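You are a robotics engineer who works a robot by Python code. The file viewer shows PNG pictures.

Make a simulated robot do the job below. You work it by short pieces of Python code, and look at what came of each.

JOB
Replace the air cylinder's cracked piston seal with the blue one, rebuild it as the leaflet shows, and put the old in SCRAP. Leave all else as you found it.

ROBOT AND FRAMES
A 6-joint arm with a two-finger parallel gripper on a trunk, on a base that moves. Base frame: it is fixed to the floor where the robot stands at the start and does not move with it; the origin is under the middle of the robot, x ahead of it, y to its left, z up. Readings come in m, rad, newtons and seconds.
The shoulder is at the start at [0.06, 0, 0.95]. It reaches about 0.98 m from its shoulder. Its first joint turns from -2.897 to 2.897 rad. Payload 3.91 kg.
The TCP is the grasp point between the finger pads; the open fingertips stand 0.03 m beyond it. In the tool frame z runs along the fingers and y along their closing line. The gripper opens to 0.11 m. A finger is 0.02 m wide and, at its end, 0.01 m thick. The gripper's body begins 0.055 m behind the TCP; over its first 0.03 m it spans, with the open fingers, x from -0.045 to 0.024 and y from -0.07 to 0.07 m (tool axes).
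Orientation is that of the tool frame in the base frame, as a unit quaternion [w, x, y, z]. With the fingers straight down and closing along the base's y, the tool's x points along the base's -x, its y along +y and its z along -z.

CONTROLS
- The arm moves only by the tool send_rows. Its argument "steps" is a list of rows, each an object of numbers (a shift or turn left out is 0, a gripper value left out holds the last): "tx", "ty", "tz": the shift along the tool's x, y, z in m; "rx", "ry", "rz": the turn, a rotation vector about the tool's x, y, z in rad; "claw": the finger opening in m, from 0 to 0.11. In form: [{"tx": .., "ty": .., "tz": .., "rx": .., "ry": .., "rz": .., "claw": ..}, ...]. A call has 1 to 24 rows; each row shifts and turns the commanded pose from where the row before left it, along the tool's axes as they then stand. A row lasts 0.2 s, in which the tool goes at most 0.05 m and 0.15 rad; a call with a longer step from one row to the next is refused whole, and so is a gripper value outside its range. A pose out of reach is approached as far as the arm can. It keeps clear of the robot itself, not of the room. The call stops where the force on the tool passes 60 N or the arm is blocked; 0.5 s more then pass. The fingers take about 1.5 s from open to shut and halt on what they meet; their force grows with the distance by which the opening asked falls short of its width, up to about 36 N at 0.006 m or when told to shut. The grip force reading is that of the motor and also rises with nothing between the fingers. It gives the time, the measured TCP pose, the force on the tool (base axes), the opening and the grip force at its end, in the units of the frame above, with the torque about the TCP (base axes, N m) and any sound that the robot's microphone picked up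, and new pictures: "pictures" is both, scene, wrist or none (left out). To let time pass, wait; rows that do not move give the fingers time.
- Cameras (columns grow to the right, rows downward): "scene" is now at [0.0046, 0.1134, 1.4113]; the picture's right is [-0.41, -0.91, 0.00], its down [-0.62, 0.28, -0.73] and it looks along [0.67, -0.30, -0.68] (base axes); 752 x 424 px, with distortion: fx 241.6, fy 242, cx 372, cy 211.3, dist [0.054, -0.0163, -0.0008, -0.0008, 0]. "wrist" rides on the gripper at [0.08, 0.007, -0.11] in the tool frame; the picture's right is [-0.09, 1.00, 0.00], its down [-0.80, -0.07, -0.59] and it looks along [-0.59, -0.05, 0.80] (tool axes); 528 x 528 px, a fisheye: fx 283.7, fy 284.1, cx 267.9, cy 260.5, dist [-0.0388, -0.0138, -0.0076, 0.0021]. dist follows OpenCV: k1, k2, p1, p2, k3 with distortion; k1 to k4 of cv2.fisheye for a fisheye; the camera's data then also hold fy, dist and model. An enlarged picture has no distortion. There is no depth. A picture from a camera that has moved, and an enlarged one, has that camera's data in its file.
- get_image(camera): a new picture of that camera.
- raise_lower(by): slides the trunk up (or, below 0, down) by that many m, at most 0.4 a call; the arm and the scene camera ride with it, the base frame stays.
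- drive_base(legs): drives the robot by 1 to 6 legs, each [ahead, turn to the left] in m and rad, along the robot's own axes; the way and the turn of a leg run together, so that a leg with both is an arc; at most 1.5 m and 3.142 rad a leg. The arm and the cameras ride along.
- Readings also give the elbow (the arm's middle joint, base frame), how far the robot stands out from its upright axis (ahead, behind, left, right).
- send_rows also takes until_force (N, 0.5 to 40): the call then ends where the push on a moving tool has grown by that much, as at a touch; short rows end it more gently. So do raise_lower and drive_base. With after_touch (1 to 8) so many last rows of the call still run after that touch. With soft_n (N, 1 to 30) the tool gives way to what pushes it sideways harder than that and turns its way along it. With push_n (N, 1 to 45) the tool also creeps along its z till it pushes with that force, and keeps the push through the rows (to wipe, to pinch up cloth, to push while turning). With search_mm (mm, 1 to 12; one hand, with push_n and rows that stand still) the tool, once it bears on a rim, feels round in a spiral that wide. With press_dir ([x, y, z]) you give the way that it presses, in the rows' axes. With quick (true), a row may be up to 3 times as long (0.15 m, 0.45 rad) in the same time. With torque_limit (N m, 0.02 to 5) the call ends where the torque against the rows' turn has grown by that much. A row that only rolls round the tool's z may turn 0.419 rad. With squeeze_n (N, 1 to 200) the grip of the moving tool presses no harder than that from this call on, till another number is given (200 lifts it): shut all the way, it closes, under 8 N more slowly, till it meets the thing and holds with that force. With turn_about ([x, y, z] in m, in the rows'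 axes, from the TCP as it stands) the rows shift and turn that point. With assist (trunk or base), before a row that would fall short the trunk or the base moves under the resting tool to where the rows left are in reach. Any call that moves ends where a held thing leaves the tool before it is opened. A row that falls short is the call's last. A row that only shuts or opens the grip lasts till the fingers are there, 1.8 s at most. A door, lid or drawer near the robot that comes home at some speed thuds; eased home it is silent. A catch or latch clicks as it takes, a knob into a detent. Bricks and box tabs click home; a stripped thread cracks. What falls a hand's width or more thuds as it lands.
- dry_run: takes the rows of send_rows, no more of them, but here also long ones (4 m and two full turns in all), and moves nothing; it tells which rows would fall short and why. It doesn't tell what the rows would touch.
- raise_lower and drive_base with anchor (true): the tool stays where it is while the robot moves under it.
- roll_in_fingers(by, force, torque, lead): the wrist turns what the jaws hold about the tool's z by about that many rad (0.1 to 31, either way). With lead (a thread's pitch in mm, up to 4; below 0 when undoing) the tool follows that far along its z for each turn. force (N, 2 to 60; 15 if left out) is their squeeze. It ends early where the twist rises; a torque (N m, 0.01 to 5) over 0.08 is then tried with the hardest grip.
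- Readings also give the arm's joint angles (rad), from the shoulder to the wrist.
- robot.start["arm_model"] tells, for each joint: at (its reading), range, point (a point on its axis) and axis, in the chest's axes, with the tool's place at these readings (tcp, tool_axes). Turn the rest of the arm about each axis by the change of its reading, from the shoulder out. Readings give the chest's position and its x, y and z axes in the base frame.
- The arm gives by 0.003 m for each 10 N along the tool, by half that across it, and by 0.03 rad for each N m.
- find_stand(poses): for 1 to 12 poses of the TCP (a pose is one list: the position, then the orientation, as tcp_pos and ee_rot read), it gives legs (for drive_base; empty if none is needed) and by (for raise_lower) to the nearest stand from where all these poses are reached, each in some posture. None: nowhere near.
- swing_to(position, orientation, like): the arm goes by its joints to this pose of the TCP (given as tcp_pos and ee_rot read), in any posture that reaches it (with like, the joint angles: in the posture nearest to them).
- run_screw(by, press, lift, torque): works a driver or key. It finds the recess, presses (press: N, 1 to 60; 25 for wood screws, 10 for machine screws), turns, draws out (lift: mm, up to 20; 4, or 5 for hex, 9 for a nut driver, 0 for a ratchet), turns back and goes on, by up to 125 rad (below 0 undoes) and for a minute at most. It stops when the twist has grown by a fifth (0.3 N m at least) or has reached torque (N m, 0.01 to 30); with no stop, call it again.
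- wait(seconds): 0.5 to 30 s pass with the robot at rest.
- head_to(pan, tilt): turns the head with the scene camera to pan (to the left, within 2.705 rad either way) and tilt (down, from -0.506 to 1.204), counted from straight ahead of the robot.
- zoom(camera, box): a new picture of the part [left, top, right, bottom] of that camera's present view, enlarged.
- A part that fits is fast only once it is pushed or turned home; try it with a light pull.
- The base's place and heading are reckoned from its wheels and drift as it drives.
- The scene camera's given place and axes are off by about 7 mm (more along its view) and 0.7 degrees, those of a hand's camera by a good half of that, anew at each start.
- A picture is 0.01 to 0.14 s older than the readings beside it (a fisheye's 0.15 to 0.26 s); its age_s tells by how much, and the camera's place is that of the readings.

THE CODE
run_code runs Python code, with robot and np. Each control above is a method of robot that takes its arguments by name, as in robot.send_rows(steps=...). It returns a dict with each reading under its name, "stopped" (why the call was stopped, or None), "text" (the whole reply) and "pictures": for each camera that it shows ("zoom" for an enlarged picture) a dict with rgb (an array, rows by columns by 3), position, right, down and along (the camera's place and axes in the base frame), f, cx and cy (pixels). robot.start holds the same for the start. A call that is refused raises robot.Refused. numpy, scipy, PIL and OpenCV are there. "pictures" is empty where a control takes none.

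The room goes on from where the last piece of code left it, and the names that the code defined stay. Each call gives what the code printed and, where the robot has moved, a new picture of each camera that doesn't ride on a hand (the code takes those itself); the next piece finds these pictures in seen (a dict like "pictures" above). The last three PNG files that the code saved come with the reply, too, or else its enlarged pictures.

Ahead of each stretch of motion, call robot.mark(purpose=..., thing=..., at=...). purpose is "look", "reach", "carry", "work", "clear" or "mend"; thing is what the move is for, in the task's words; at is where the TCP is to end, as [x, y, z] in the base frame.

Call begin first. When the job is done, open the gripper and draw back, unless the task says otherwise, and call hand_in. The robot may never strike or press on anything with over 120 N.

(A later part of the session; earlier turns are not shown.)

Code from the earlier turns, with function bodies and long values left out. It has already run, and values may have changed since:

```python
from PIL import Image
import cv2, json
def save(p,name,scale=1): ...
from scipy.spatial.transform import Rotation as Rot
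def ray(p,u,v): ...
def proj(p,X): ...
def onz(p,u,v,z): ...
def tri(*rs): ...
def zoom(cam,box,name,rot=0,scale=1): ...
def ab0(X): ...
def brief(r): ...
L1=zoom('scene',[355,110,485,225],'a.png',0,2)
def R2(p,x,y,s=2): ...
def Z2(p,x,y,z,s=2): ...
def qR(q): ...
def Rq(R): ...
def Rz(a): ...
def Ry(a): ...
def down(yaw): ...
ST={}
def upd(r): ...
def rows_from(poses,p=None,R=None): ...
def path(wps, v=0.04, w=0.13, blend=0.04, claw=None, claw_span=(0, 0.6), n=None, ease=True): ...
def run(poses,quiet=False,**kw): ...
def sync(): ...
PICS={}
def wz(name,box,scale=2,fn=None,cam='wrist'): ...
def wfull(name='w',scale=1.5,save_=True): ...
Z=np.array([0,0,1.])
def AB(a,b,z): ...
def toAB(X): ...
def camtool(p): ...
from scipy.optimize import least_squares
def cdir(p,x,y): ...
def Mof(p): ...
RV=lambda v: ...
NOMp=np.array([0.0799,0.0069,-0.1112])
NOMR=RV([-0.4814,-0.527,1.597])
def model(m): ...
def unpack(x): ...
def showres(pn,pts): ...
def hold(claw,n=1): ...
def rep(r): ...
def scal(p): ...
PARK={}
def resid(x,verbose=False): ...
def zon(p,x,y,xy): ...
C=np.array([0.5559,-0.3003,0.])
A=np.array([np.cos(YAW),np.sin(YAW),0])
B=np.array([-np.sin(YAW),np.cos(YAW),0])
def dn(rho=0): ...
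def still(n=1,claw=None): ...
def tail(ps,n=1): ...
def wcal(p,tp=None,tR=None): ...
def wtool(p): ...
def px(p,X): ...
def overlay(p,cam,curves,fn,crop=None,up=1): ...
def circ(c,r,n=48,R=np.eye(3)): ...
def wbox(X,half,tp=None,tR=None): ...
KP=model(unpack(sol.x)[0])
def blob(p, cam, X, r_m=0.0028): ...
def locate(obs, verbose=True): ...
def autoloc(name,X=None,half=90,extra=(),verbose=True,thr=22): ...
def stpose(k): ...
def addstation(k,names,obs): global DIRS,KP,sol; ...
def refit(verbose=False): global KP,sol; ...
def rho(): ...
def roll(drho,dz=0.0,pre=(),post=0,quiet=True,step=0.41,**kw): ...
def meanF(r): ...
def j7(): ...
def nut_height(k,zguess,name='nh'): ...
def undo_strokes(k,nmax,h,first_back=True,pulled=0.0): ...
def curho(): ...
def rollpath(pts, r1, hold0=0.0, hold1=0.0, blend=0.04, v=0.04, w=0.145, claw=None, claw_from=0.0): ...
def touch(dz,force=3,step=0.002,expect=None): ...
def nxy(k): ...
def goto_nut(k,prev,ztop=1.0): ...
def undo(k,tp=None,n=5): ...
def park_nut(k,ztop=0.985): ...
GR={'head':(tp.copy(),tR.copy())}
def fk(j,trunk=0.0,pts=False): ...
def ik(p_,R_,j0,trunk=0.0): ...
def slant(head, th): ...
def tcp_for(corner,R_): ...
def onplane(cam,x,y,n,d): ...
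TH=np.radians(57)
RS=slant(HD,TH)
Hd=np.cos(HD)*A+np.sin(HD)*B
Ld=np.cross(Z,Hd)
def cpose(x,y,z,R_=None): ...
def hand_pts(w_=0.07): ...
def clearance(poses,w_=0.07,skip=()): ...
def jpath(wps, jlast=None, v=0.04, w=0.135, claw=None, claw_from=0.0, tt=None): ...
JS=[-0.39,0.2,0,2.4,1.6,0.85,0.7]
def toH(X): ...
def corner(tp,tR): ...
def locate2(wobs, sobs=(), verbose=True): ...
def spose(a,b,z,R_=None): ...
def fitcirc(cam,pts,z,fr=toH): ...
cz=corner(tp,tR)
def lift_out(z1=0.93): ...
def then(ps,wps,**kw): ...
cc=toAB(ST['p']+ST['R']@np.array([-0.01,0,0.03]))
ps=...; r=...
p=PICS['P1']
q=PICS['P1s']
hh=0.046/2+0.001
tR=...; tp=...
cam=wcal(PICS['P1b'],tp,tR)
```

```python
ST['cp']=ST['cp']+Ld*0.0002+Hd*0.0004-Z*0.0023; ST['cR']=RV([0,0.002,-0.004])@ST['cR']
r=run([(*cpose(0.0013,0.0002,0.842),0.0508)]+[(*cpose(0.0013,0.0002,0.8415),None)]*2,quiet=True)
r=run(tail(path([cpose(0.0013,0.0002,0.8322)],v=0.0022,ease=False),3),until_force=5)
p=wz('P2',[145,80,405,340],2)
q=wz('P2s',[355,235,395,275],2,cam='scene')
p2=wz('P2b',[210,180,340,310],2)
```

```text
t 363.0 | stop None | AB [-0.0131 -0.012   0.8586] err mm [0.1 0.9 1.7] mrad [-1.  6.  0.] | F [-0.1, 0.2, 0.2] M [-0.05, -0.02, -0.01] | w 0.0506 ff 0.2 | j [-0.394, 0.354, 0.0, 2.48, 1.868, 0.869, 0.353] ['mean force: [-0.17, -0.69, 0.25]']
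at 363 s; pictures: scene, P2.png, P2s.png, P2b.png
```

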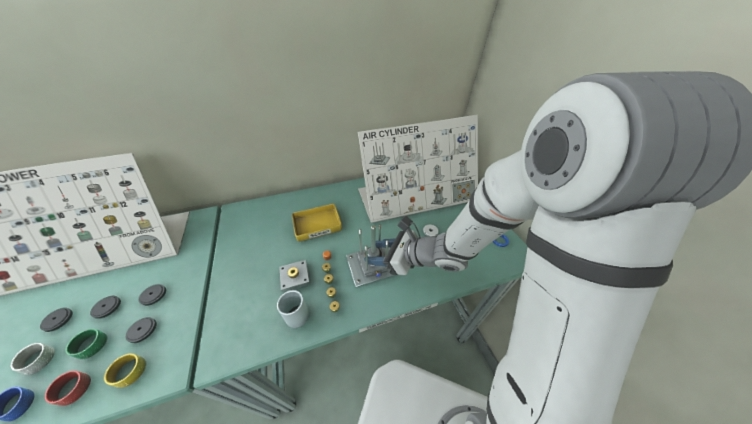

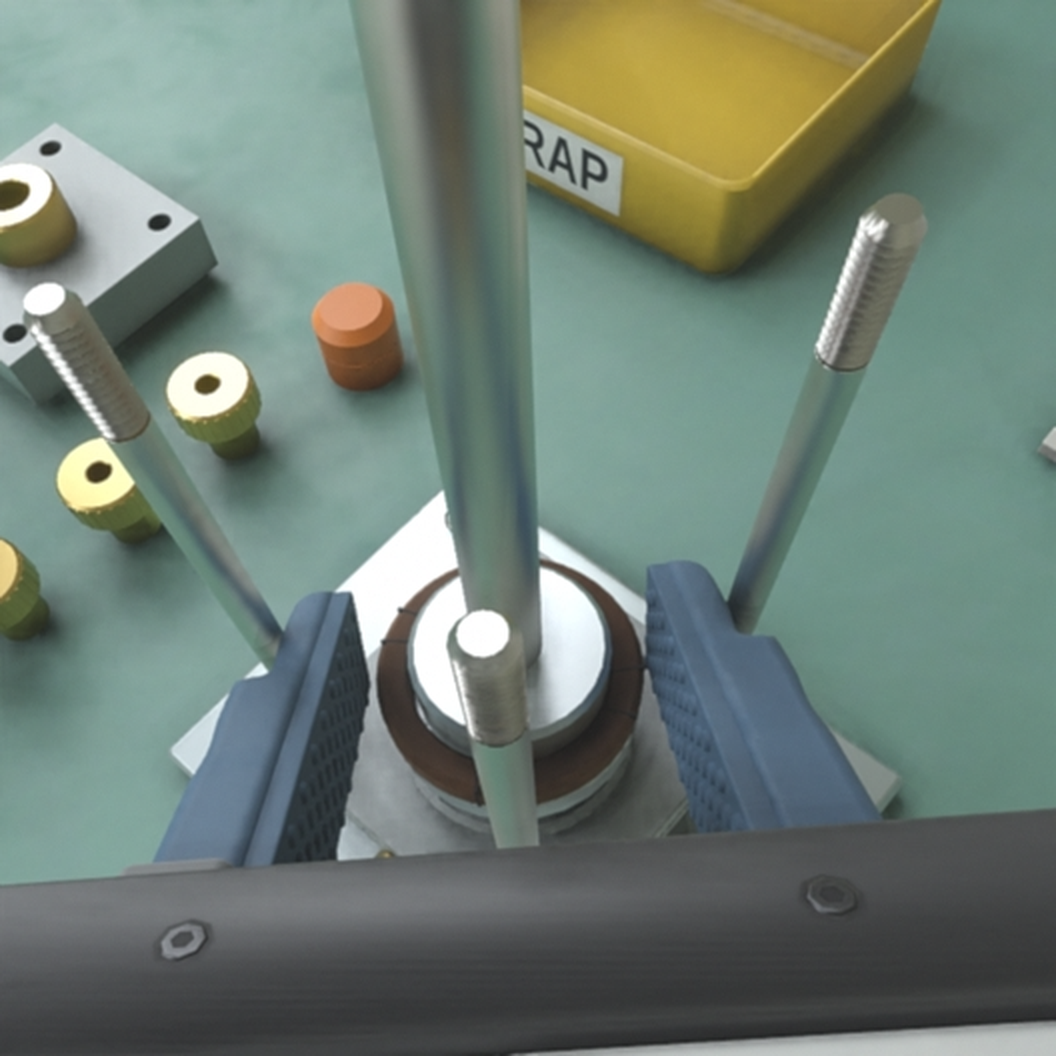

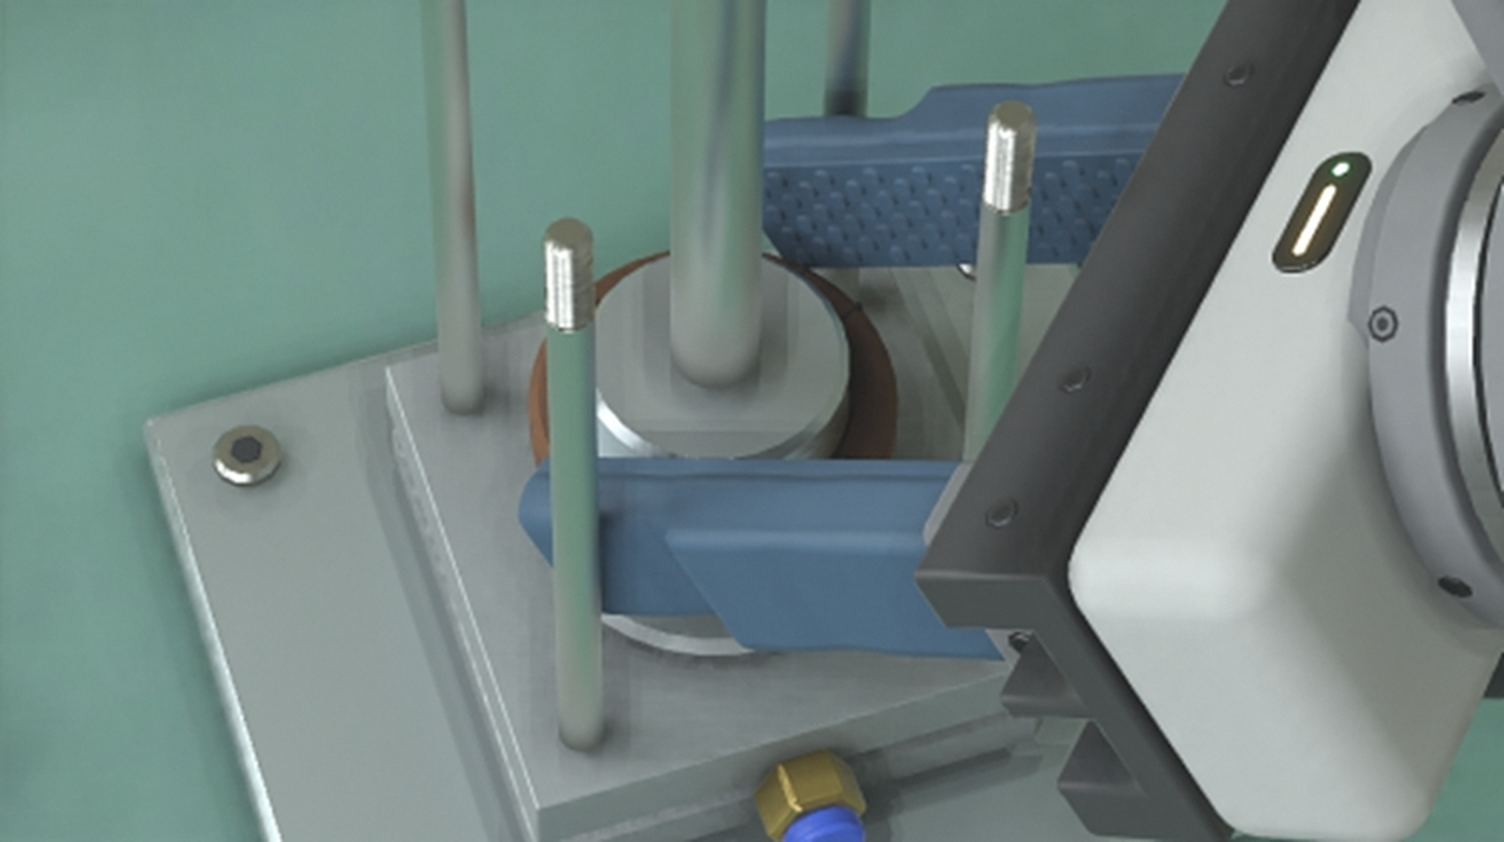

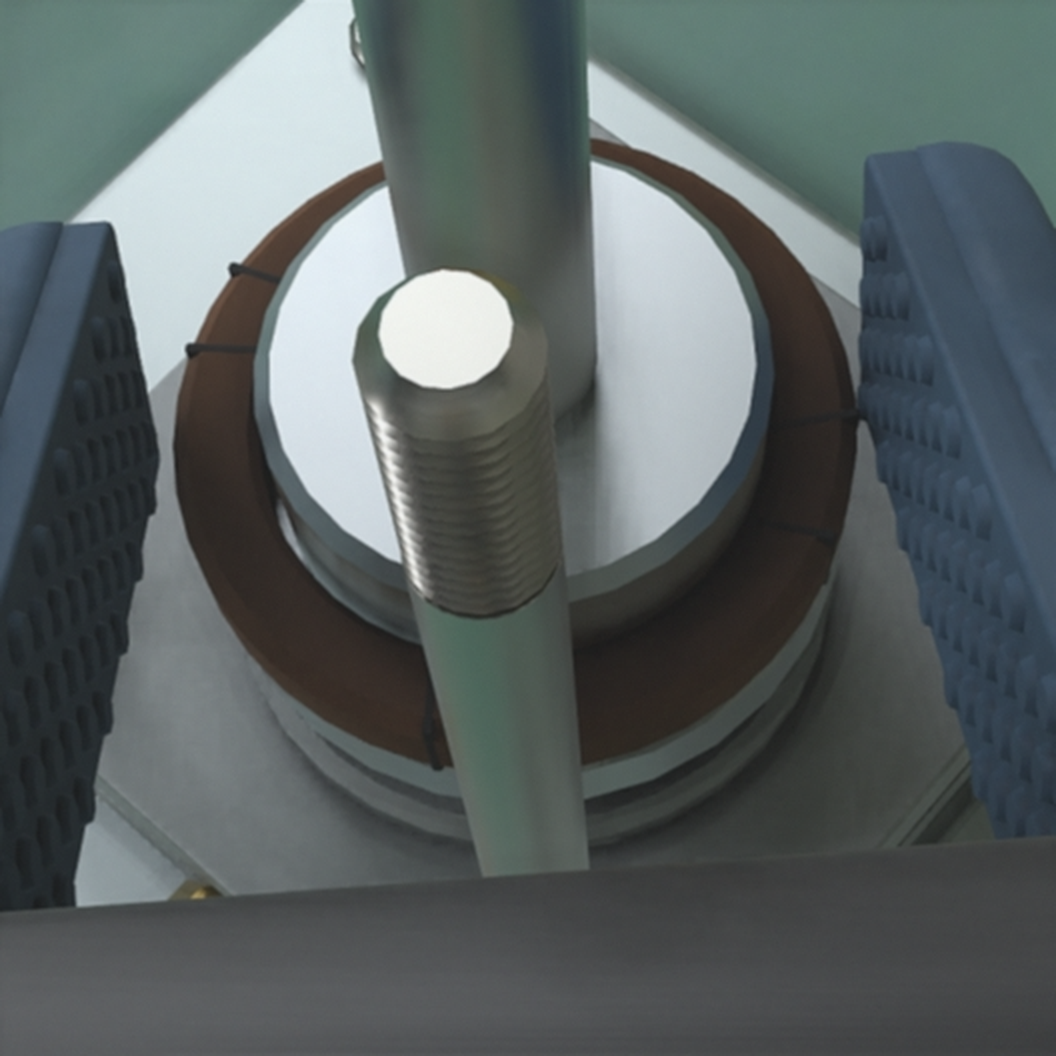

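```python
p=PICS['P2']; q=PICS['P2s']; hh=0.0508/2+0.001
tp,tR=locate2([(p,KP['tFL'],45,300),(p,KP['tFR'],483,633),(p,KP['tBR'],897,212),(PICS['P2b'],KP['tFR'],446,328)],[(q,(0.0096,-hh,0.03),545,460)])
cz=corner(tp,tR); GR['seal']=(tp.copy(),tR.copy())
if 0.8312<cz[2]<0.8338:
    r=run(hold(0.0)+still(4),squeeze_n=15)
    p2=wz('P3b',[210,180,340,310],2)
    robot.mark(purpose='work',thing='cracked seal',at=list(cpose(0.002,0,0.965)[0]))
    r=run(tail(path([cpose(0.0013,0.0002,0.856)],v=0.003,ease=False),2),until_force=5)
    q=wz('P4s',[355,230,395,270],2,cam='scene')
    p2=wz('P4b',[210,180,340,310],2)
```

```text
corner [0.0007 0.0005 0.8322] true-cmd mm (fwd,left,z) [-0.45  0.25  0.06] rot [-1.7  4.3  1.9] | from reading [-1.  -0.1 -1.7 -1.1 -0.5  1. ] res [ 0.4  0.8 -0.   0.1 -0.4 -1.   0.   0.1 -0.3 -0.3]
t 364.4 | stop None | AB [-0.0129 -0.0121  0.8585] err mm [0.2 0.7 1.6] mrad [-3.  5.  1.] | F [0.5, -0.2, 0.2] M [0.01, -0.01, 0.0] | w 0.0488 ff 13.7 | j [-0.394, 0.356, 0.0, 2.48, 1.869, 0.871, 0.351] ['mean force: [0.21, -0.13, 0.7]']
t 366.6 | stop None | AB [-0.0129 -0.0113  0.8817] err mm [0.5 1.5 1. ] mrad [-3.  6. -0.] | F [-0.2, -0.1, -0.8] M [-0.01, 0.01, 0.01] | w 0.0488 ff 14.1 | j [-0.396, 0.286, 0.0, 2.473, 1.806, 0.85, 0.45] ['mean force: [-0.3, -0.48, 0.43]']
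at 367 s; pictures: scene, P3b.png, P4s.png, P4b.png
```

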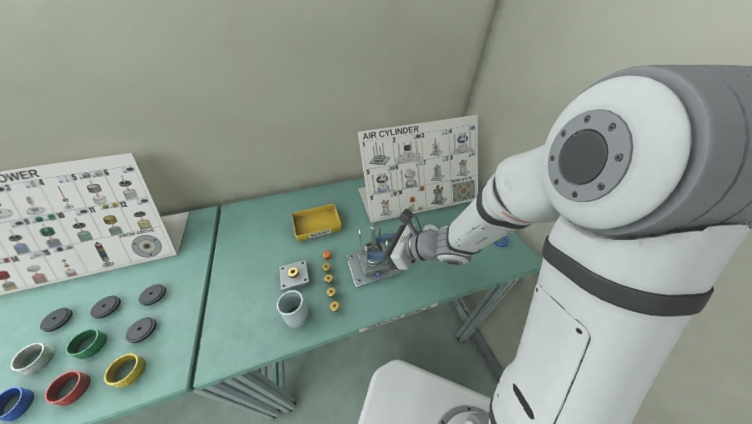

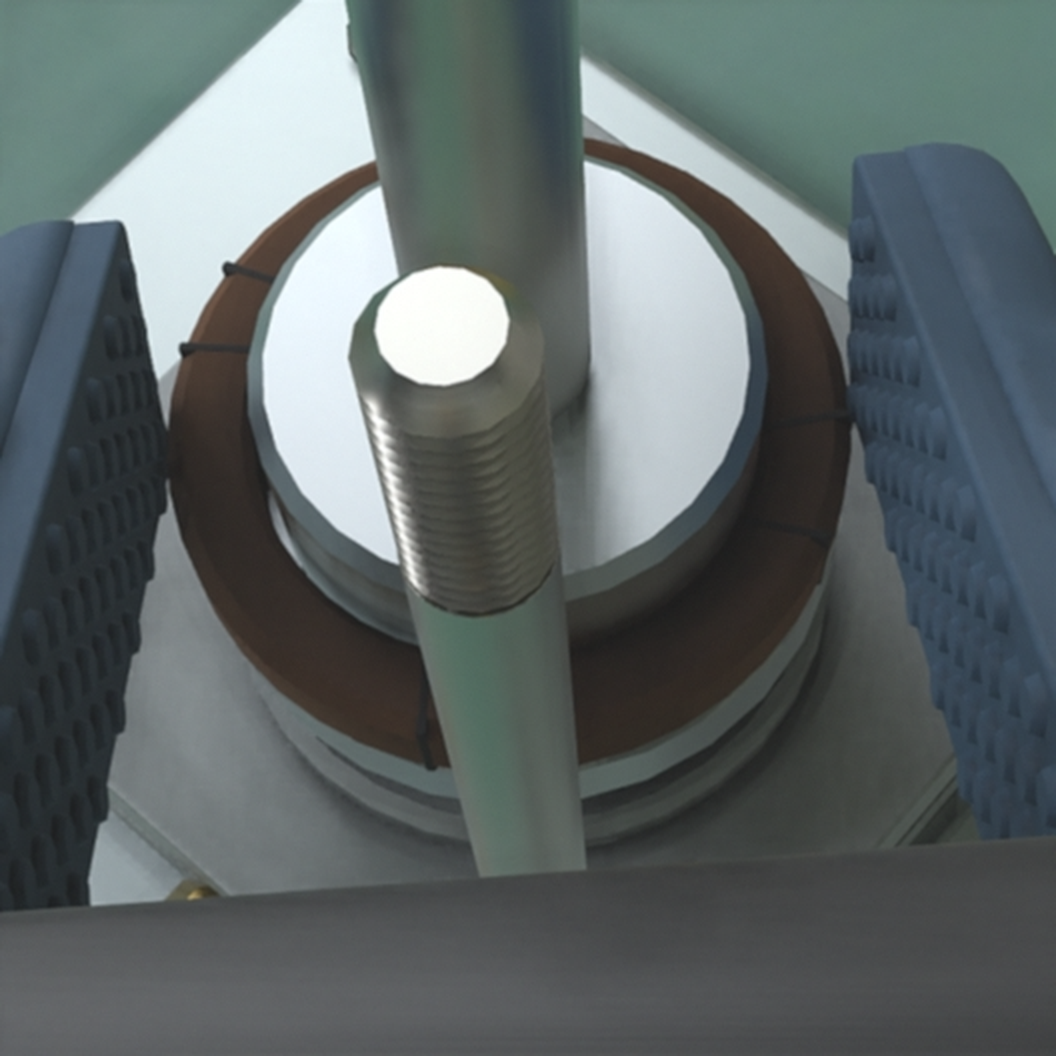

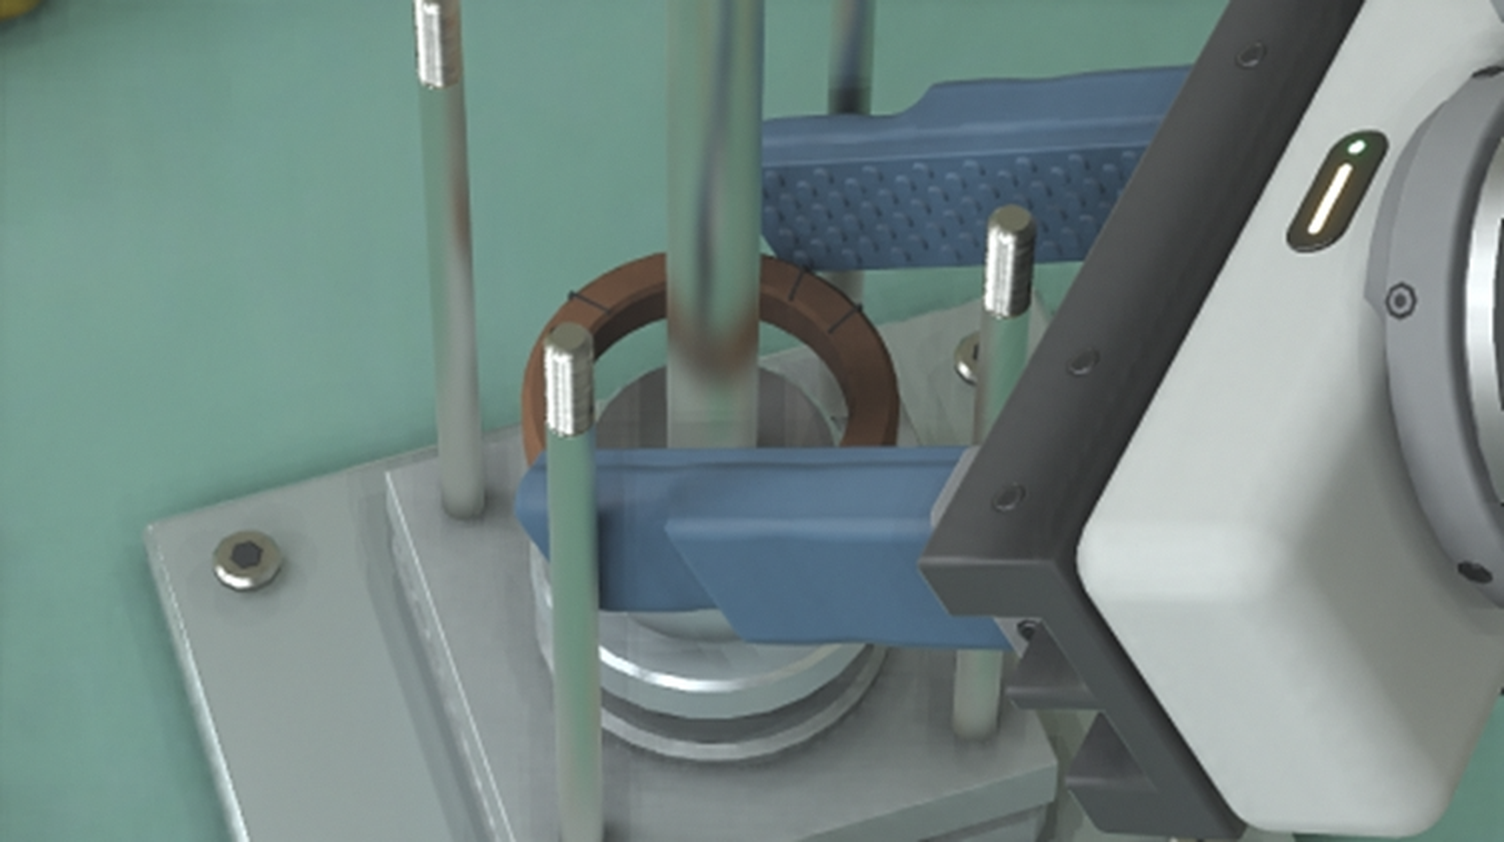

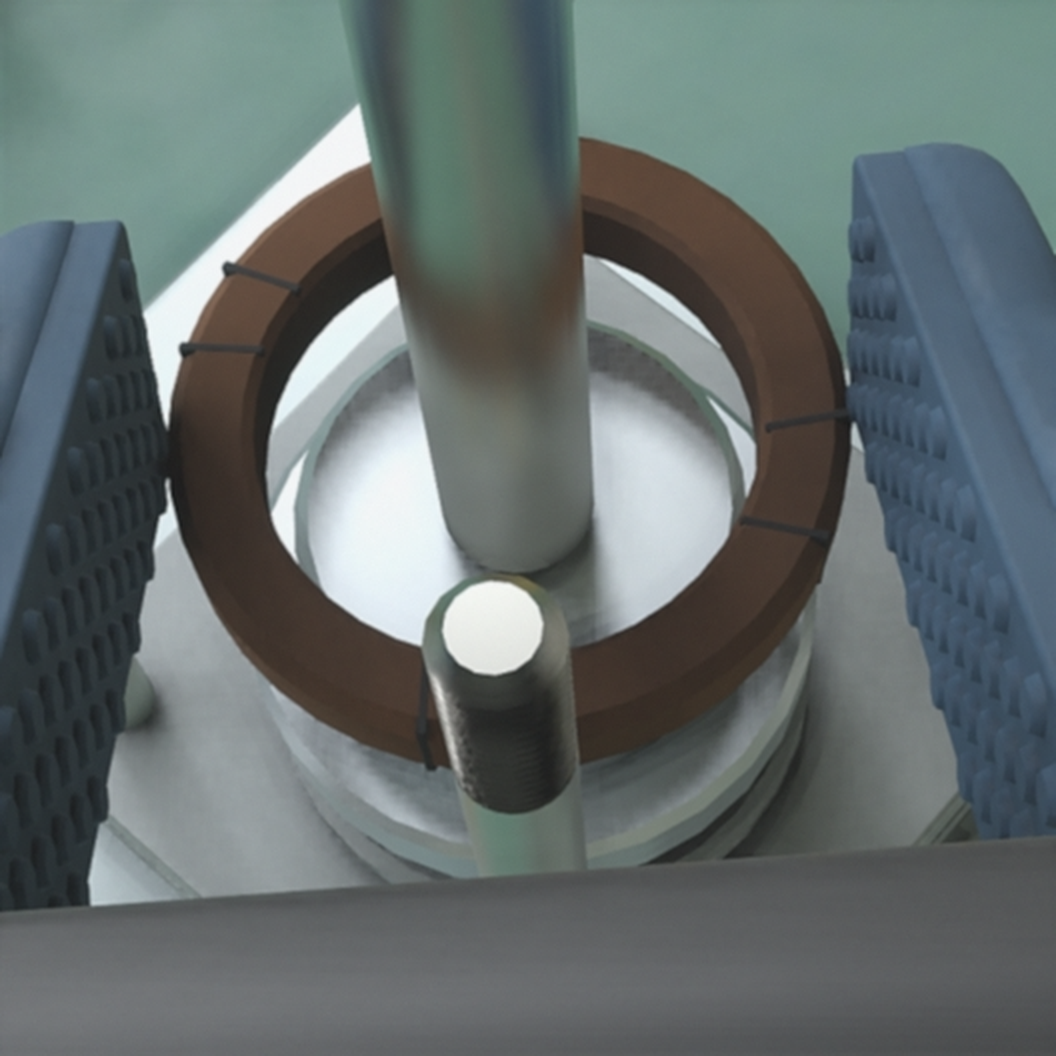

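```python
def armclear(poses,j0=None):
    j=np.array(ST['r']['joint angles']) if j0 is None else j0; out=[]; js=[]
    for q_ in poses:
        j,e=ik(q_[0],q_[1],j); js.append(j); _,_,P_=fk(j,pts=True)
        seg=np.array([P_[4]+(P_[5]-P_[4])*s for s in np.linspace(-0.3,1.0,14)]); ab=np.array([toAB(x) for x in seg])
        d_rod=np.hypot(np.maximum(np.hypot(ab[:,0],ab[:,1])-0.006,0),np.maximum(ab[:,2]-0.953,0)).min()-0.065
        d_wall=ab[:,1].min()+0.545-0.075
        out.append((d_rod,d_wall,e))
    js=np.array(js); out=np.array(out)
    return 'forearm rod %.3f wall %.3f ik %.4f'%(out[:,0].min(),out[:,1].min(),out[:,2].max()), js.min(0).round(2), js.max(0).round(2), 'max step %.2f'%np.abs(np.diff(js,axis=0)).max()
RT=slant(np.pi/4,np.radians(32))
ps=then(lift_out(),[cpose(0.002,0,0.985),spose(0.216,0.15,0.97,slant(np.pi/4,np.radians(36))),spose(0.216,0.15,0.815,RT)],blend=[0.014,0.06],v=0.035)
print(clearance(ps[7:],0.049),armclear(ps))
q=scal(PICS['L1s'])
for uv in [(262,258),(634,163),(579,0),(224,70)]: print([toAB(Z2(q,*uv,z)) for z in (0.80,0.805)])
print(zon(q,262,258,Z2(q,272,305,0.7795)))
```

```text
{'rod': (0.0185, 0), 'tieFL': (0.0212, 0), 'tieBR': (0.0212, 0), 'table': (0.036, 14)} ('forearm rod 0.082 wall 0.336 ik 0.0000', array([-0.86,  0.01,  0.  ,  1.54,  0.59,  0.48,  0.48]), array([-0.39,  0.69,  0.  ,  2.47,  1.79,  0.85,  2.13]), 'max step 0.18')
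[array([0.1663, 0.2028, 0.8   ]), array([0.1619, 0.2022, 0.805 ])]
[array([0.1694, 0.0574, 0.8   ]), array([0.165, 0.058, 0.805])]
[array([0.2677, 0.0587, 0.8   ]), array([0.2624, 0.0593, 0.805 ])]
[array([0.2723, 0.2073, 0.8   ]), array([0.267 , 0.2066, 0.805 ])]
0.8071017032667566
at 367 s; pictures: none, as the robot has not moved
```

```python
RT=slant(np.pi/4,np.radians(35))
robot.mark(purpose='carry',thing='cracked seal',at=list(spose(0.216,0.135,0.793,RT)[0]))
ps=then(lift_out(),[cpose(0.002,0,0.985),spose(0.216,0.135,0.97,slant(np.pi/4,np.radians(38))),spose(0.216,0.135,0.806,RT)],blend=[0.014,0.06],v=0.035)
print(clearance(ps[7:],0.049),armclear(ps))
r=run(ps)
r=touch(-0.0135,force=2.5,step=0.003)
p=wz('Q1',[150,100,400,330],2)
q=wz('Q1s',[280,185,400,265],2,cam='scene')
```

```text
{'rod': (0.0185, 0), 'tieFL': (0.0212, 0), 'tieBR': (0.0211, 0), 'table': (0.027, 14)} ('forearm rod 0.061 wall 0.336 ik 0.0000', array([-0.83,  0.01,  0.  ,  1.58,  0.69,  0.45,  0.48]), array([-0.39,  0.69,  0.  ,  2.47,  1.79,  0.85,  2.02]), 'max step 0.17')
t 371.5 | stop None | AB [0.2081 0.1288 0.8374] err mm [-1.4  0.7  1.1] mrad [ 0. -8.  3.] | F [-0.5, 0.0, -1.8] M [0.03, 0.02, 0.03] | w 0.0488 ff 13.9 | j [-0.827, 0.691, 0.0, 1.649, 0.92, 0.44, 1.733] []
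t 372.7 | stop None | AB [0.2102 0.1307 0.8255] err mm [1.2 1.8 2.7] mrad [  2. -10.   6.] | F [0.3, -0.1, 0.9] M [-0.01, -0.03, 0.01] | w 0.0488 ff 13.5 | j [-0.829, 0.712, 0.0, 1.649, 0.956, 0.428, 1.693] []
at 373 s; pictures: scene, Q1.png, Q1s.png
```

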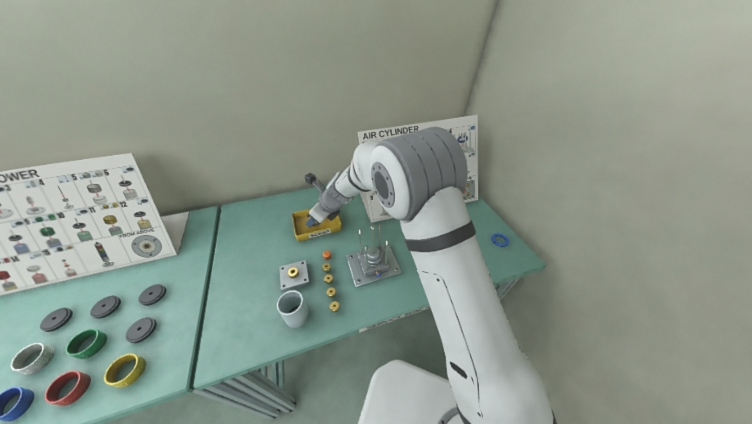

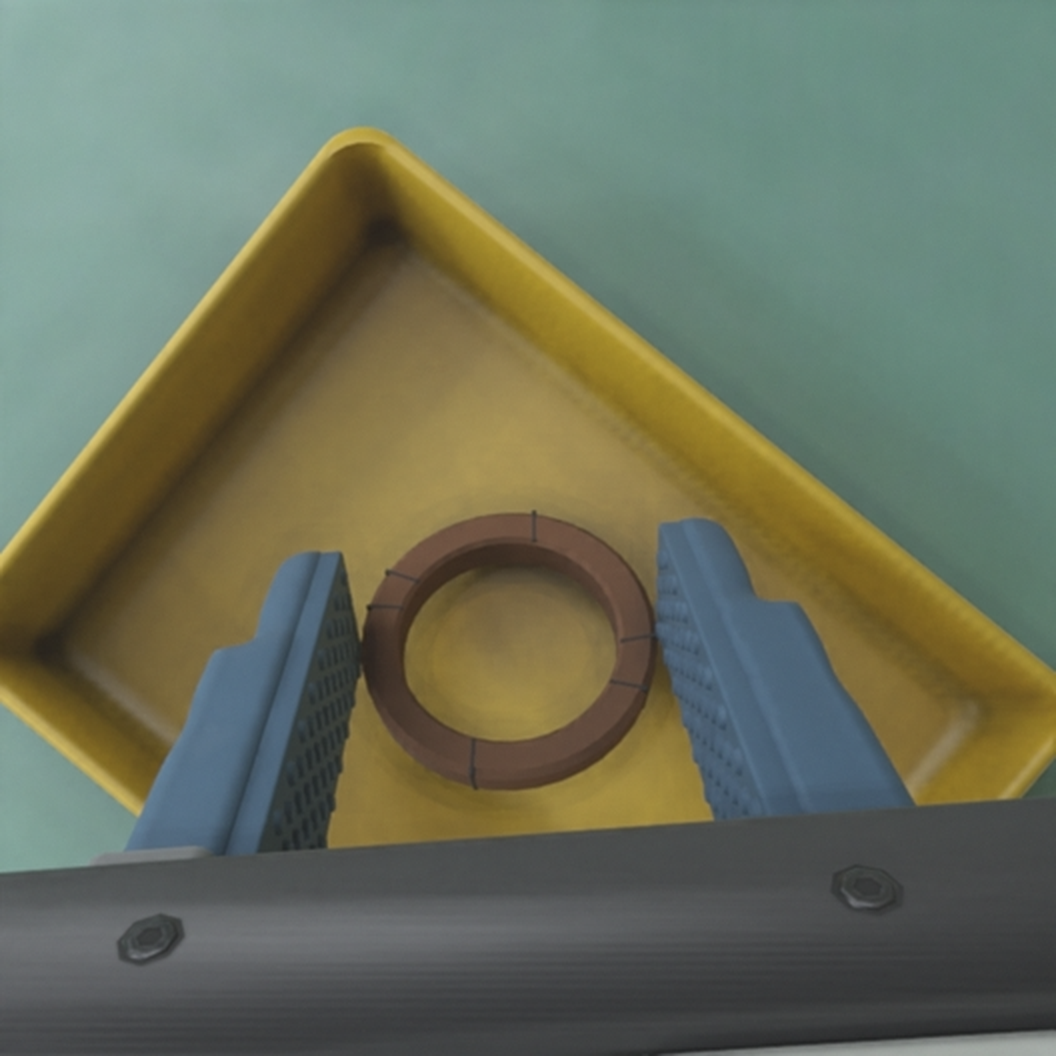

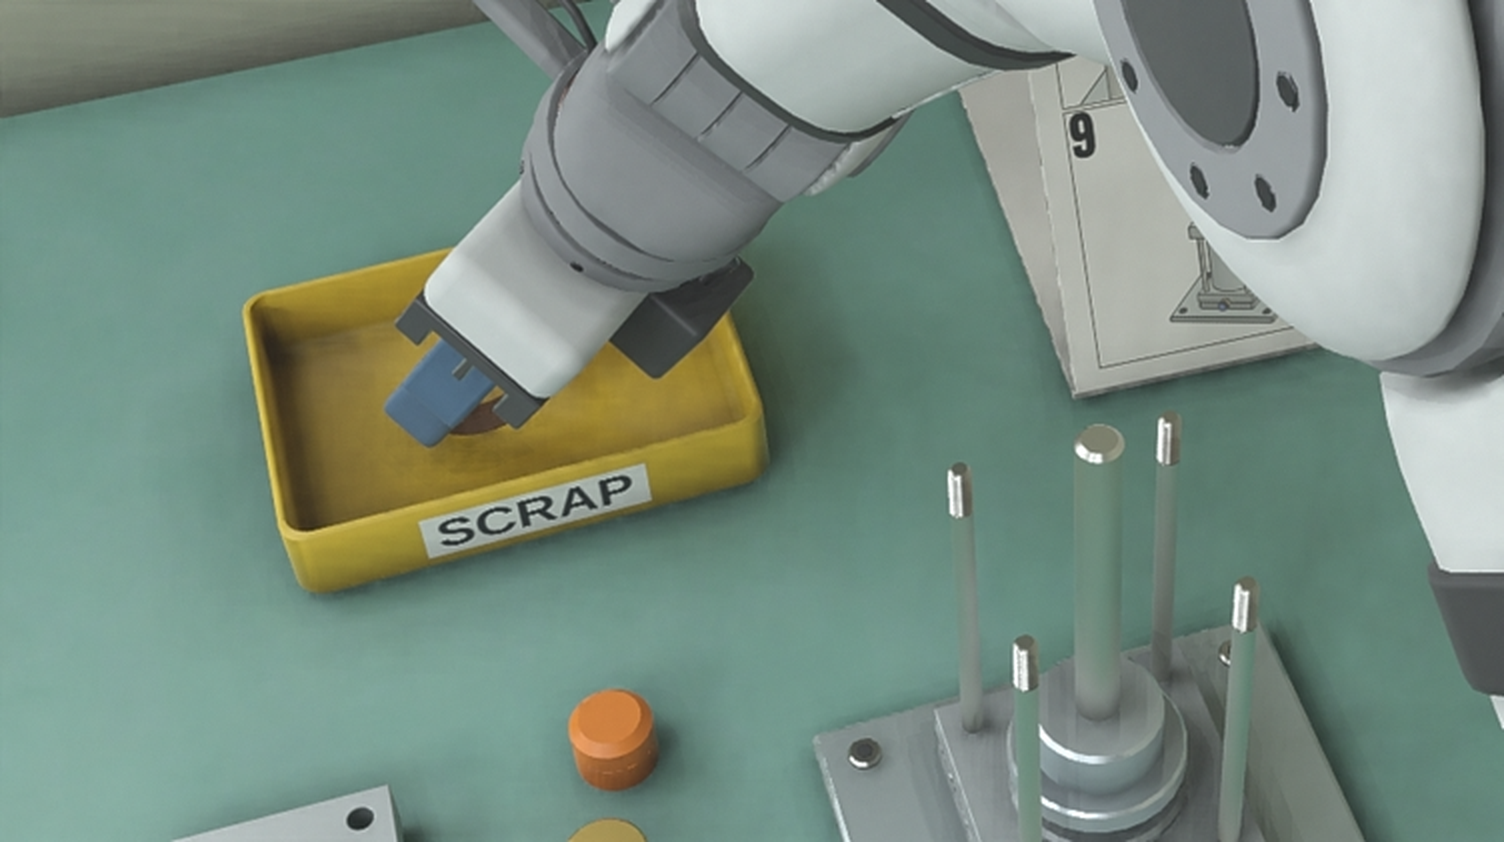

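```python
ST['cR']=RV([0,-0.006,0.002])@ST['cR']; ST['cp']=ST['cp']+Z*0.001+B*0.0007
RB=slant(np.radians(-5),TH); SE=toAB(KP['seal']); print(SE)
HB=np.cos(np.radians(-5))*A+np.sin(np.radians(-5))*B
p0=ST['cp'].copy()
ps=path([(p0+Z*0.17,slant(np.pi/4,np.radians(39))),spose(-0.02,-0.15,1.0,slant(np.radians(22),np.radians(50))),spose(SE[0]+0.001,SE[1],0.93,RB),spose(SE[0]+0.001,SE[1],0.80,RB)],blend=[0.06,0.1,0.06],v=0.04,claw=0.062)
print(clearance(ps,0.062),armclear(ps))
robot.mark(purpose='clear',thing='cracked seal',at=list(ST['cp']+Z*0.04))
r=run([(ST['cp']-Z*0.002,ST['cR'],None),(ST['cp']-Z*0.002,ST['cR'],0.058),(ST['cp']-Z*0.002,ST['cR'],None)])
p=wz('Q2',[150,100,400,330],2)
```

```text
[-0.0397 -0.4201  0.7837]
{'table': (0.021, 24)} ('forearm rod 0.060 wall 0.067 ik 0.0000', array([-0.83, -0.07,  0.  ,  1.59,  0.72,  0.44,  0.42]), array([0.36, 0.69, 0.  , 2.31, 1.94, 0.81, 2.  ]), 'max step 0.14')
t 373.6 | stop None | AB [0.2105 0.1306 0.8213] err mm [ 1.3  0.8 -0.5] mrad [2. 5. 4.] | F [-0.2, 0.2, -0.4] M [0.02, -0.01, -0.01] | w 0.0581 ff 0.0 | j [-0.831, 0.716, 0.0, 1.649, 0.948, 0.428, 1.703] ['mean force: [0.24, 0.15, 0.18]']
at 374 s; pictures: scene, Q2.png
```

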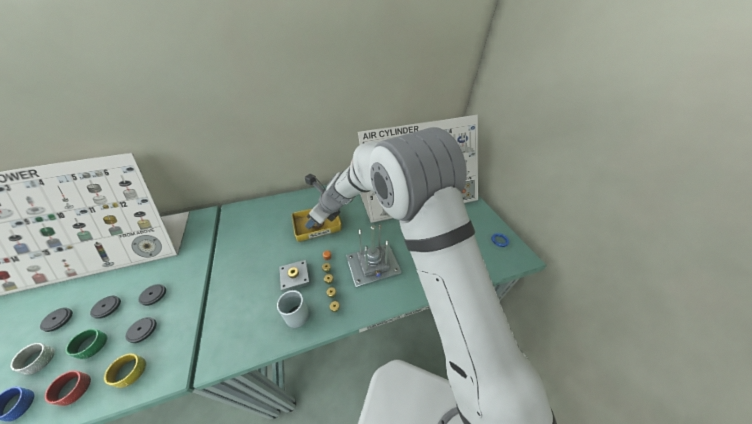

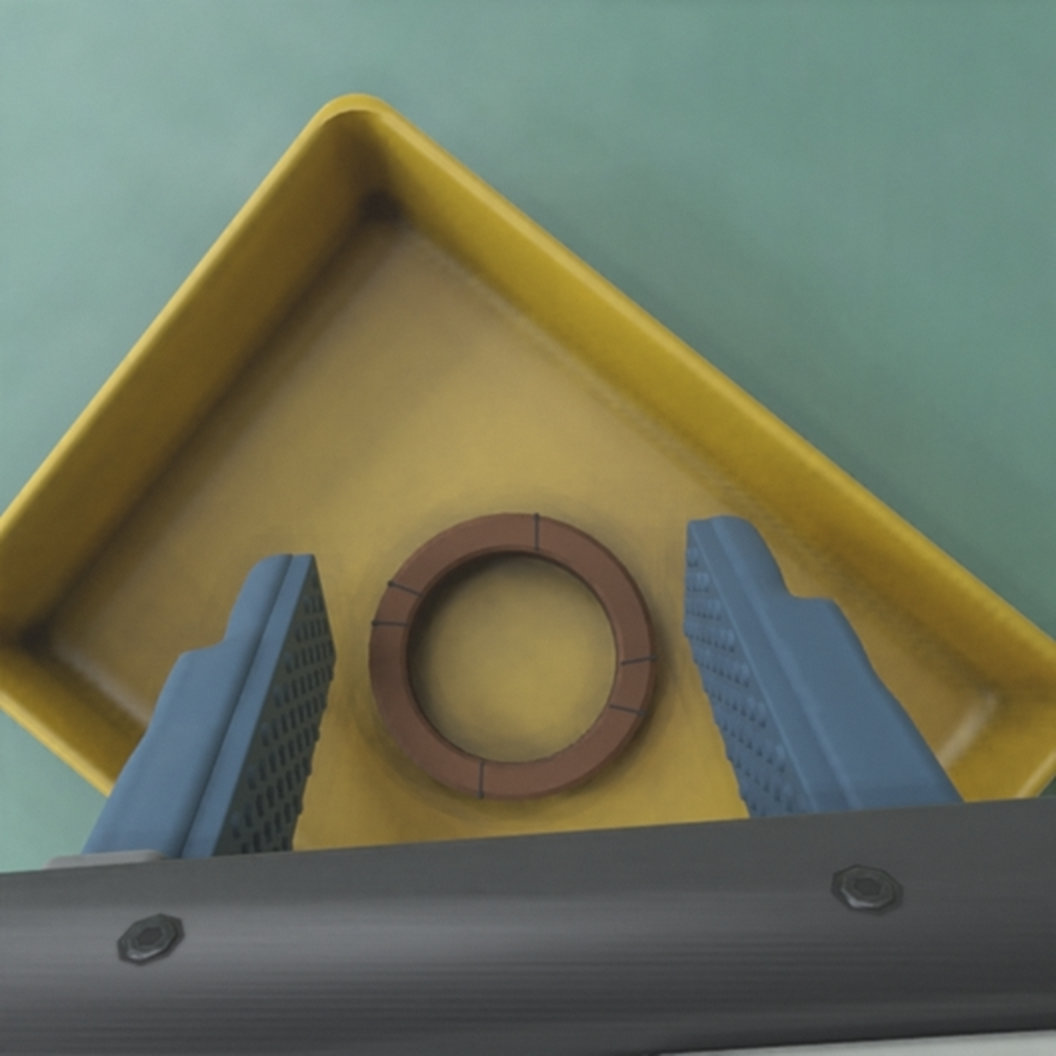

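```python
L1['scale']=2; q=scal(L1); TL=onplane(q,297,157,B,C@B-0.0496); BLc=AB(0.1686,-0.0496,0.78); print(toAB(TL))
def leafdist(poses,w_=0.062):
    H=hand_pts(w_); u=TL-BLc; Lh=np.linalg.norm(u); u/=Lh; d=[]
    for q_ in poses:
        W=H@q_[1].T+q_[0]-BLc; s=np.clip(W@u,0,Lh); t=np.clip(-W@B,0,0.45); d.append(np.linalg.norm(W-s[:,None]*u+t[:,None]*B,axis=1).min())
    return round(min(d),3)
p0=ST['cp'].copy()
ps=path([(p0+Z*0.17,slant(np.pi/4,np.radians(39))),spose(-0.02,-0.15,1.0,slant(np.radians(22),np.radians(50))),spose(SE[0]+0.001,SE[1],0.93,RB),spose(SE[0]+0.001,SE[1],0.80,RB)],blend=[0.06,0.1,0.06],v=0.043,claw=0.062)
print(len(ps),leafdist(ps),clearance(ps,0.062))
if leafdist(ps)>0.035:
    robot.mark(purpose='reach',thing='blue seal',at=list(spose(SE[0]+0.001,SE[1],0.7813,RB)[0]))
    r=run(tail(ps,3))
    p=wz('R1',[210,180,340,310],2)
    q=wz('R1s',[470,212,540,268],2,cam='scene')
```

```text
[ 0.3053 -0.0496  1.0471]
24 0.074 {'table': (0.021, 23)}
t 379.5 | stop None | AB [-0.0565 -0.418   0.8254] err mm [ 1.8 -0.3  0.7] mrad [ 1.  4. -1.] | F [-0.7, 0.4, -0.1] M [-0.02, -0.01, -0.03] | w 0.0619 ff 0.0 | j [0.358, 0.56, 0.0, 2.204, 1.939, 0.805, 0.422] ['mean force: [0.31, -0.09, -0.07]']
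at 380 s; pictures: scene, R1.png, R1s.png
```

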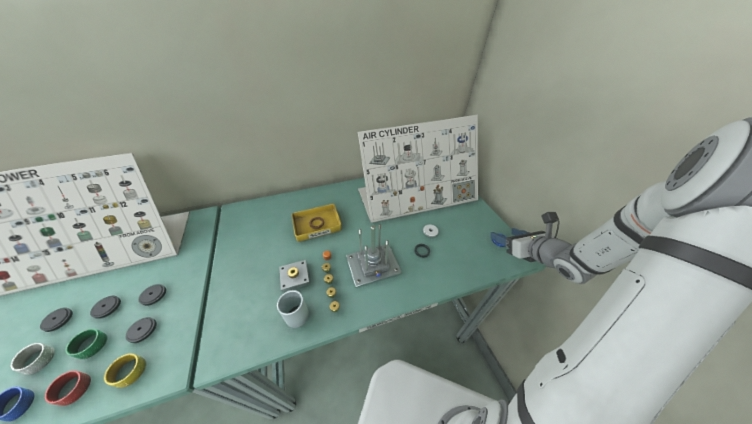

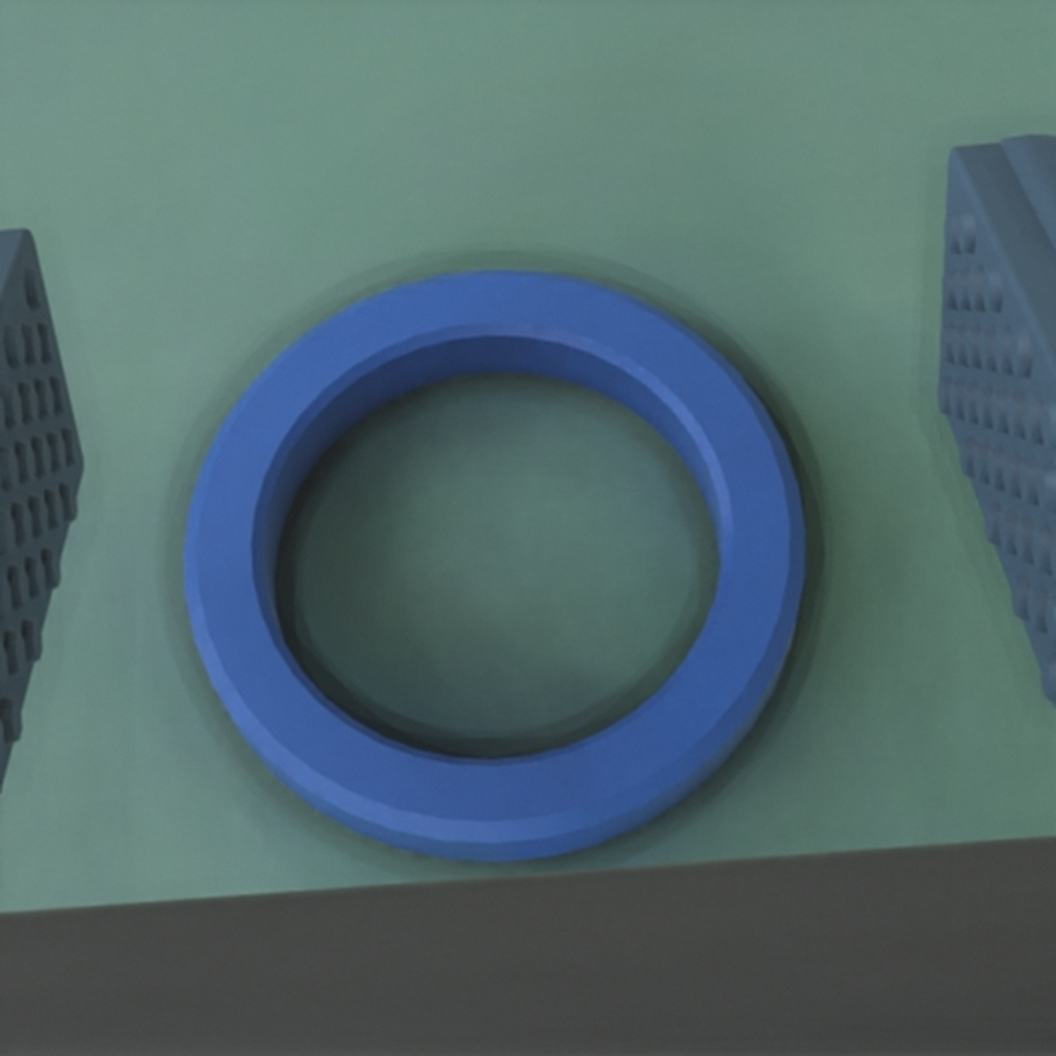

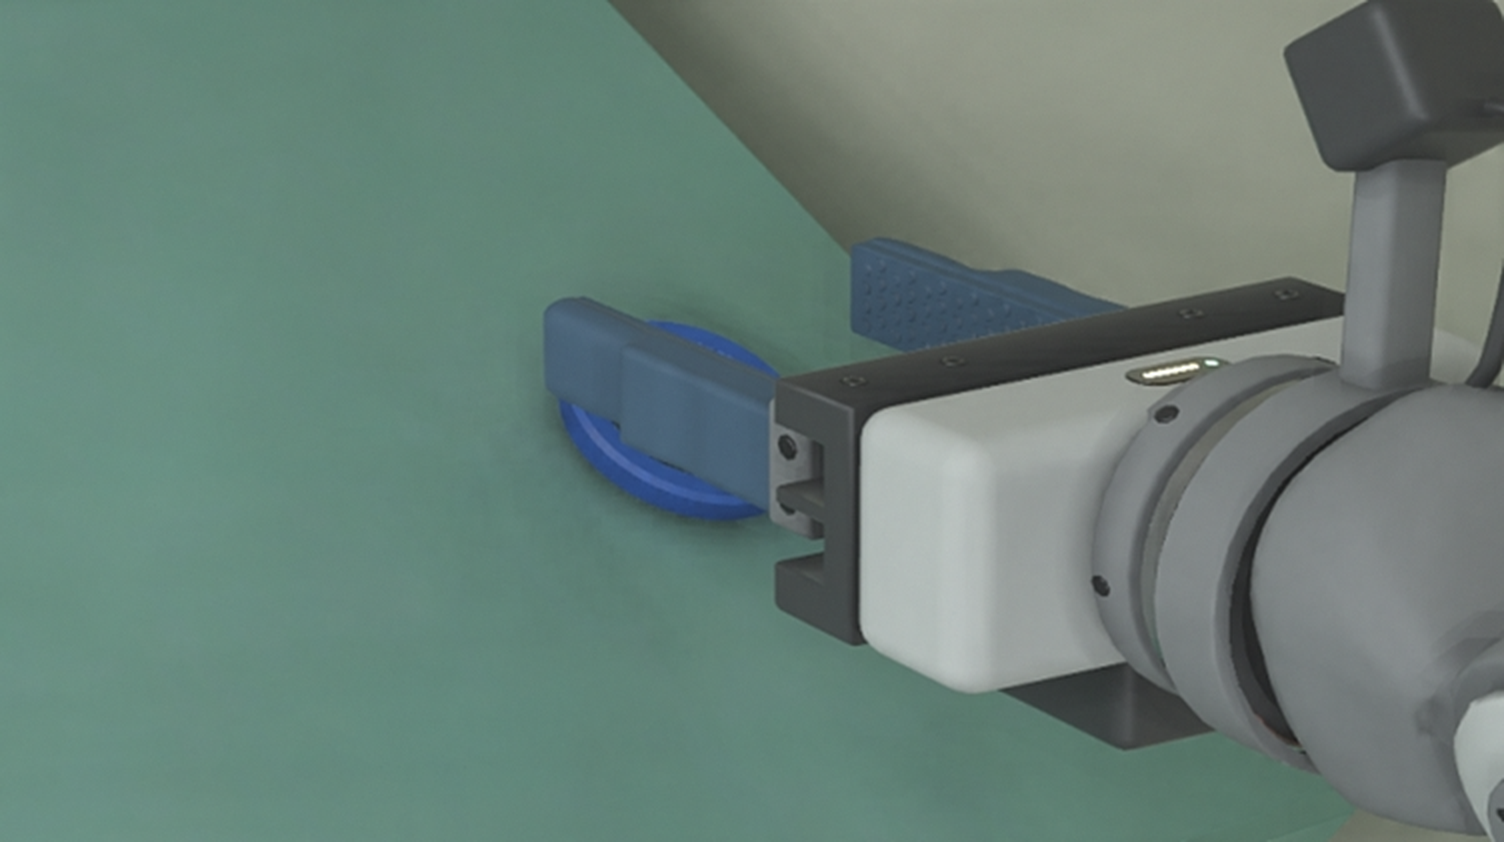

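```python
def bestpose(p):
    R2_=Mof(p)@NOMR.T; p2=p['position']-R2_@NOMp
    return (p['tp']+p2)/2, RV(Rot.from_matrix(R2_@p['tR'].T).as_rotvec()/2)@p['tR']
def relframe(tp,tR):
    c=tp+tR@np.array([-0.01,0,0.03]); h=tR[:,2]*[1,1,0]; h/=np.linalg.norm(h); l=np.cross(Z,h)
    return c,h,l,(lambda X: np.array([(X-c)@h,(X-c)@l,X[2]-c[2]]))
def edgefit(p,cam,c,r,z,sign=0,rng=0.0012,ch=None,angs=None,show=None):
    # refine a horizontal circle (centre c, radius r, height z) on the strongest radial edge
    img=np.asarray(p['rgb']).astype(np.float32); img=cv2.GaussianBlur(img,(0,0),0.7)
    pts=[]; ss=np.linspace(-rng,rng,41)
    for a_ in (np.linspace(0,2*np.pi,72,endpoint=False) if angs is None else angs):
        d=np.array([np.cos(a_),np.sin(a_),0]); X=c*[1,1,0]+Z*z+(r+ss)[:,None]*d; uv=proj(cam,X).astype(np.float32)
        if uv.min()<1 or uv[:,0].max()>img.shape[1]-2 or uv[:,1].max()>img.shape[0]-2: continue
        v=cv2.remap(img,uv[None,:,0],uv[None,:,1],cv2.INTER_CUBIC)[0]; g=np.linalg.norm(np.gradient(v,axis=0),axis=1); i=np.argmax(g[2:-2])+2
        w_=np.clip(g[max(i-3,0):i+4]-g[i]*0.5,0,None); s=(w_*ss[max(i-3,0):i+4]).sum()/w_.sum(); pts.append(c*[1,1,0]+Z*z+(r+s)*d)
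    W=np.array(pts); s=least_squares(lambda k:np.hypot(W[:,0]-k[0],W[:,1]-k[1])-k[2],[c[0],c[1],r],x_scale=0.001,loss='cauchy',f_scale=0.00012)
    return np.r_[s.x[:2],z],s.x[2],np.median(np.abs(s.fun)),W
p=PICS['R1']; tp,tR=bestpose(p); cam=wcal(p,tp,tR); c_,h_,l_,rel=relframe(tp,tR); print('corner',toAB(c_), 'cmd',toAB(ST['cp']+ST['cR']@np.array([-0.01,0,0.03])))
for z in (0.7855,0.7875):
    print(z,'outer',fitcirc(cam,[(185,560),(215,440),(300,335),(400,285),(500,270),(620,293),(720,355),(785,450),(805,540),(790,640),(725,745),(620,815),(500,840),(380,822),(275,770),(205,660)],z-0.001,rel))
    print('inner top',fitcirc(cam,[(252,540),(280,435),(360,360),(500,324),(620,355),(700,425),(733,530),(700,650),(600,735),(490,760),(380,735),(285,655)],z,rel))
p=PICS['P4b']; cam=wcal(p,*GR['seal']); _,_,_,rel2=relframe(*GR['seal'])
print('old outer',fitcirc(cam,[(171,440),(185,350),(230,270),(300,200),(373,160),(582,137),(700,180),(790,265),(850,420),(835,535)],0.8375,rel2))
```

```text
corner [-0.0367 -0.4203  0.8005] cmd [-0.0387 -0.4201  0.8   ]
0.7855 outer (array([-0.0015,  0.0024,  0.0252]), np.float64(0.00037327845397601075))
inner top (array([-0.0012,  0.0024,  0.0193]), np.float64(0.0003959741683115456))
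0.7875 outer (array([-0.0024,  0.0023,  0.0248]), np.float64(0.0003686727852662622))
inner top (array([-0.002 ,  0.0023,  0.0191]), np.float64(0.0003910581416406225))
old outer (array([-0.0018,  0.0001,  0.0245]), np.float64(0.0003439448883355775))
at 380 s; pictures: none, as the robot has not moved
```

```python
tgt=ST['cp']+l_*0.0018+h_*0.001; tgt[2]=ST['cp'][2]-0.0190
r=run(tail(path([(tgt+Z*0.008,RB),(tgt,RB)],v=0.004,blend=0.004,claw=0.057),3),until_force=3)
p=wz('R2',[210,180,340,310],2)
q=wz('R2s',[480,222,525,258],2,cam='scene')
tp,tR=bestpose(p); cam=wcal(p,tp,tR); c_,h_,l_,rel=relframe(tp,tR); print('corner',toAB(c_))
```

```text
t 381.7 | stop None | AB [-0.0558 -0.4158  0.8069] err mm [1.6 0.3 1.2] mrad [ 1.  9. -4.] | F [0.3, 0.0, 0.2] M [0.04, -0.01, -0.05] | w 0.0569 ff 0.0 | j [0.353, 0.602, 0.0, 2.206, 1.984, 0.82, 0.365] ['mean force: [0.3, -0.33, -0.06]']
corner [-0.0363 -0.4182  0.783 ]
at 382 s; pictures: scene, R2.png, R2s.png
```

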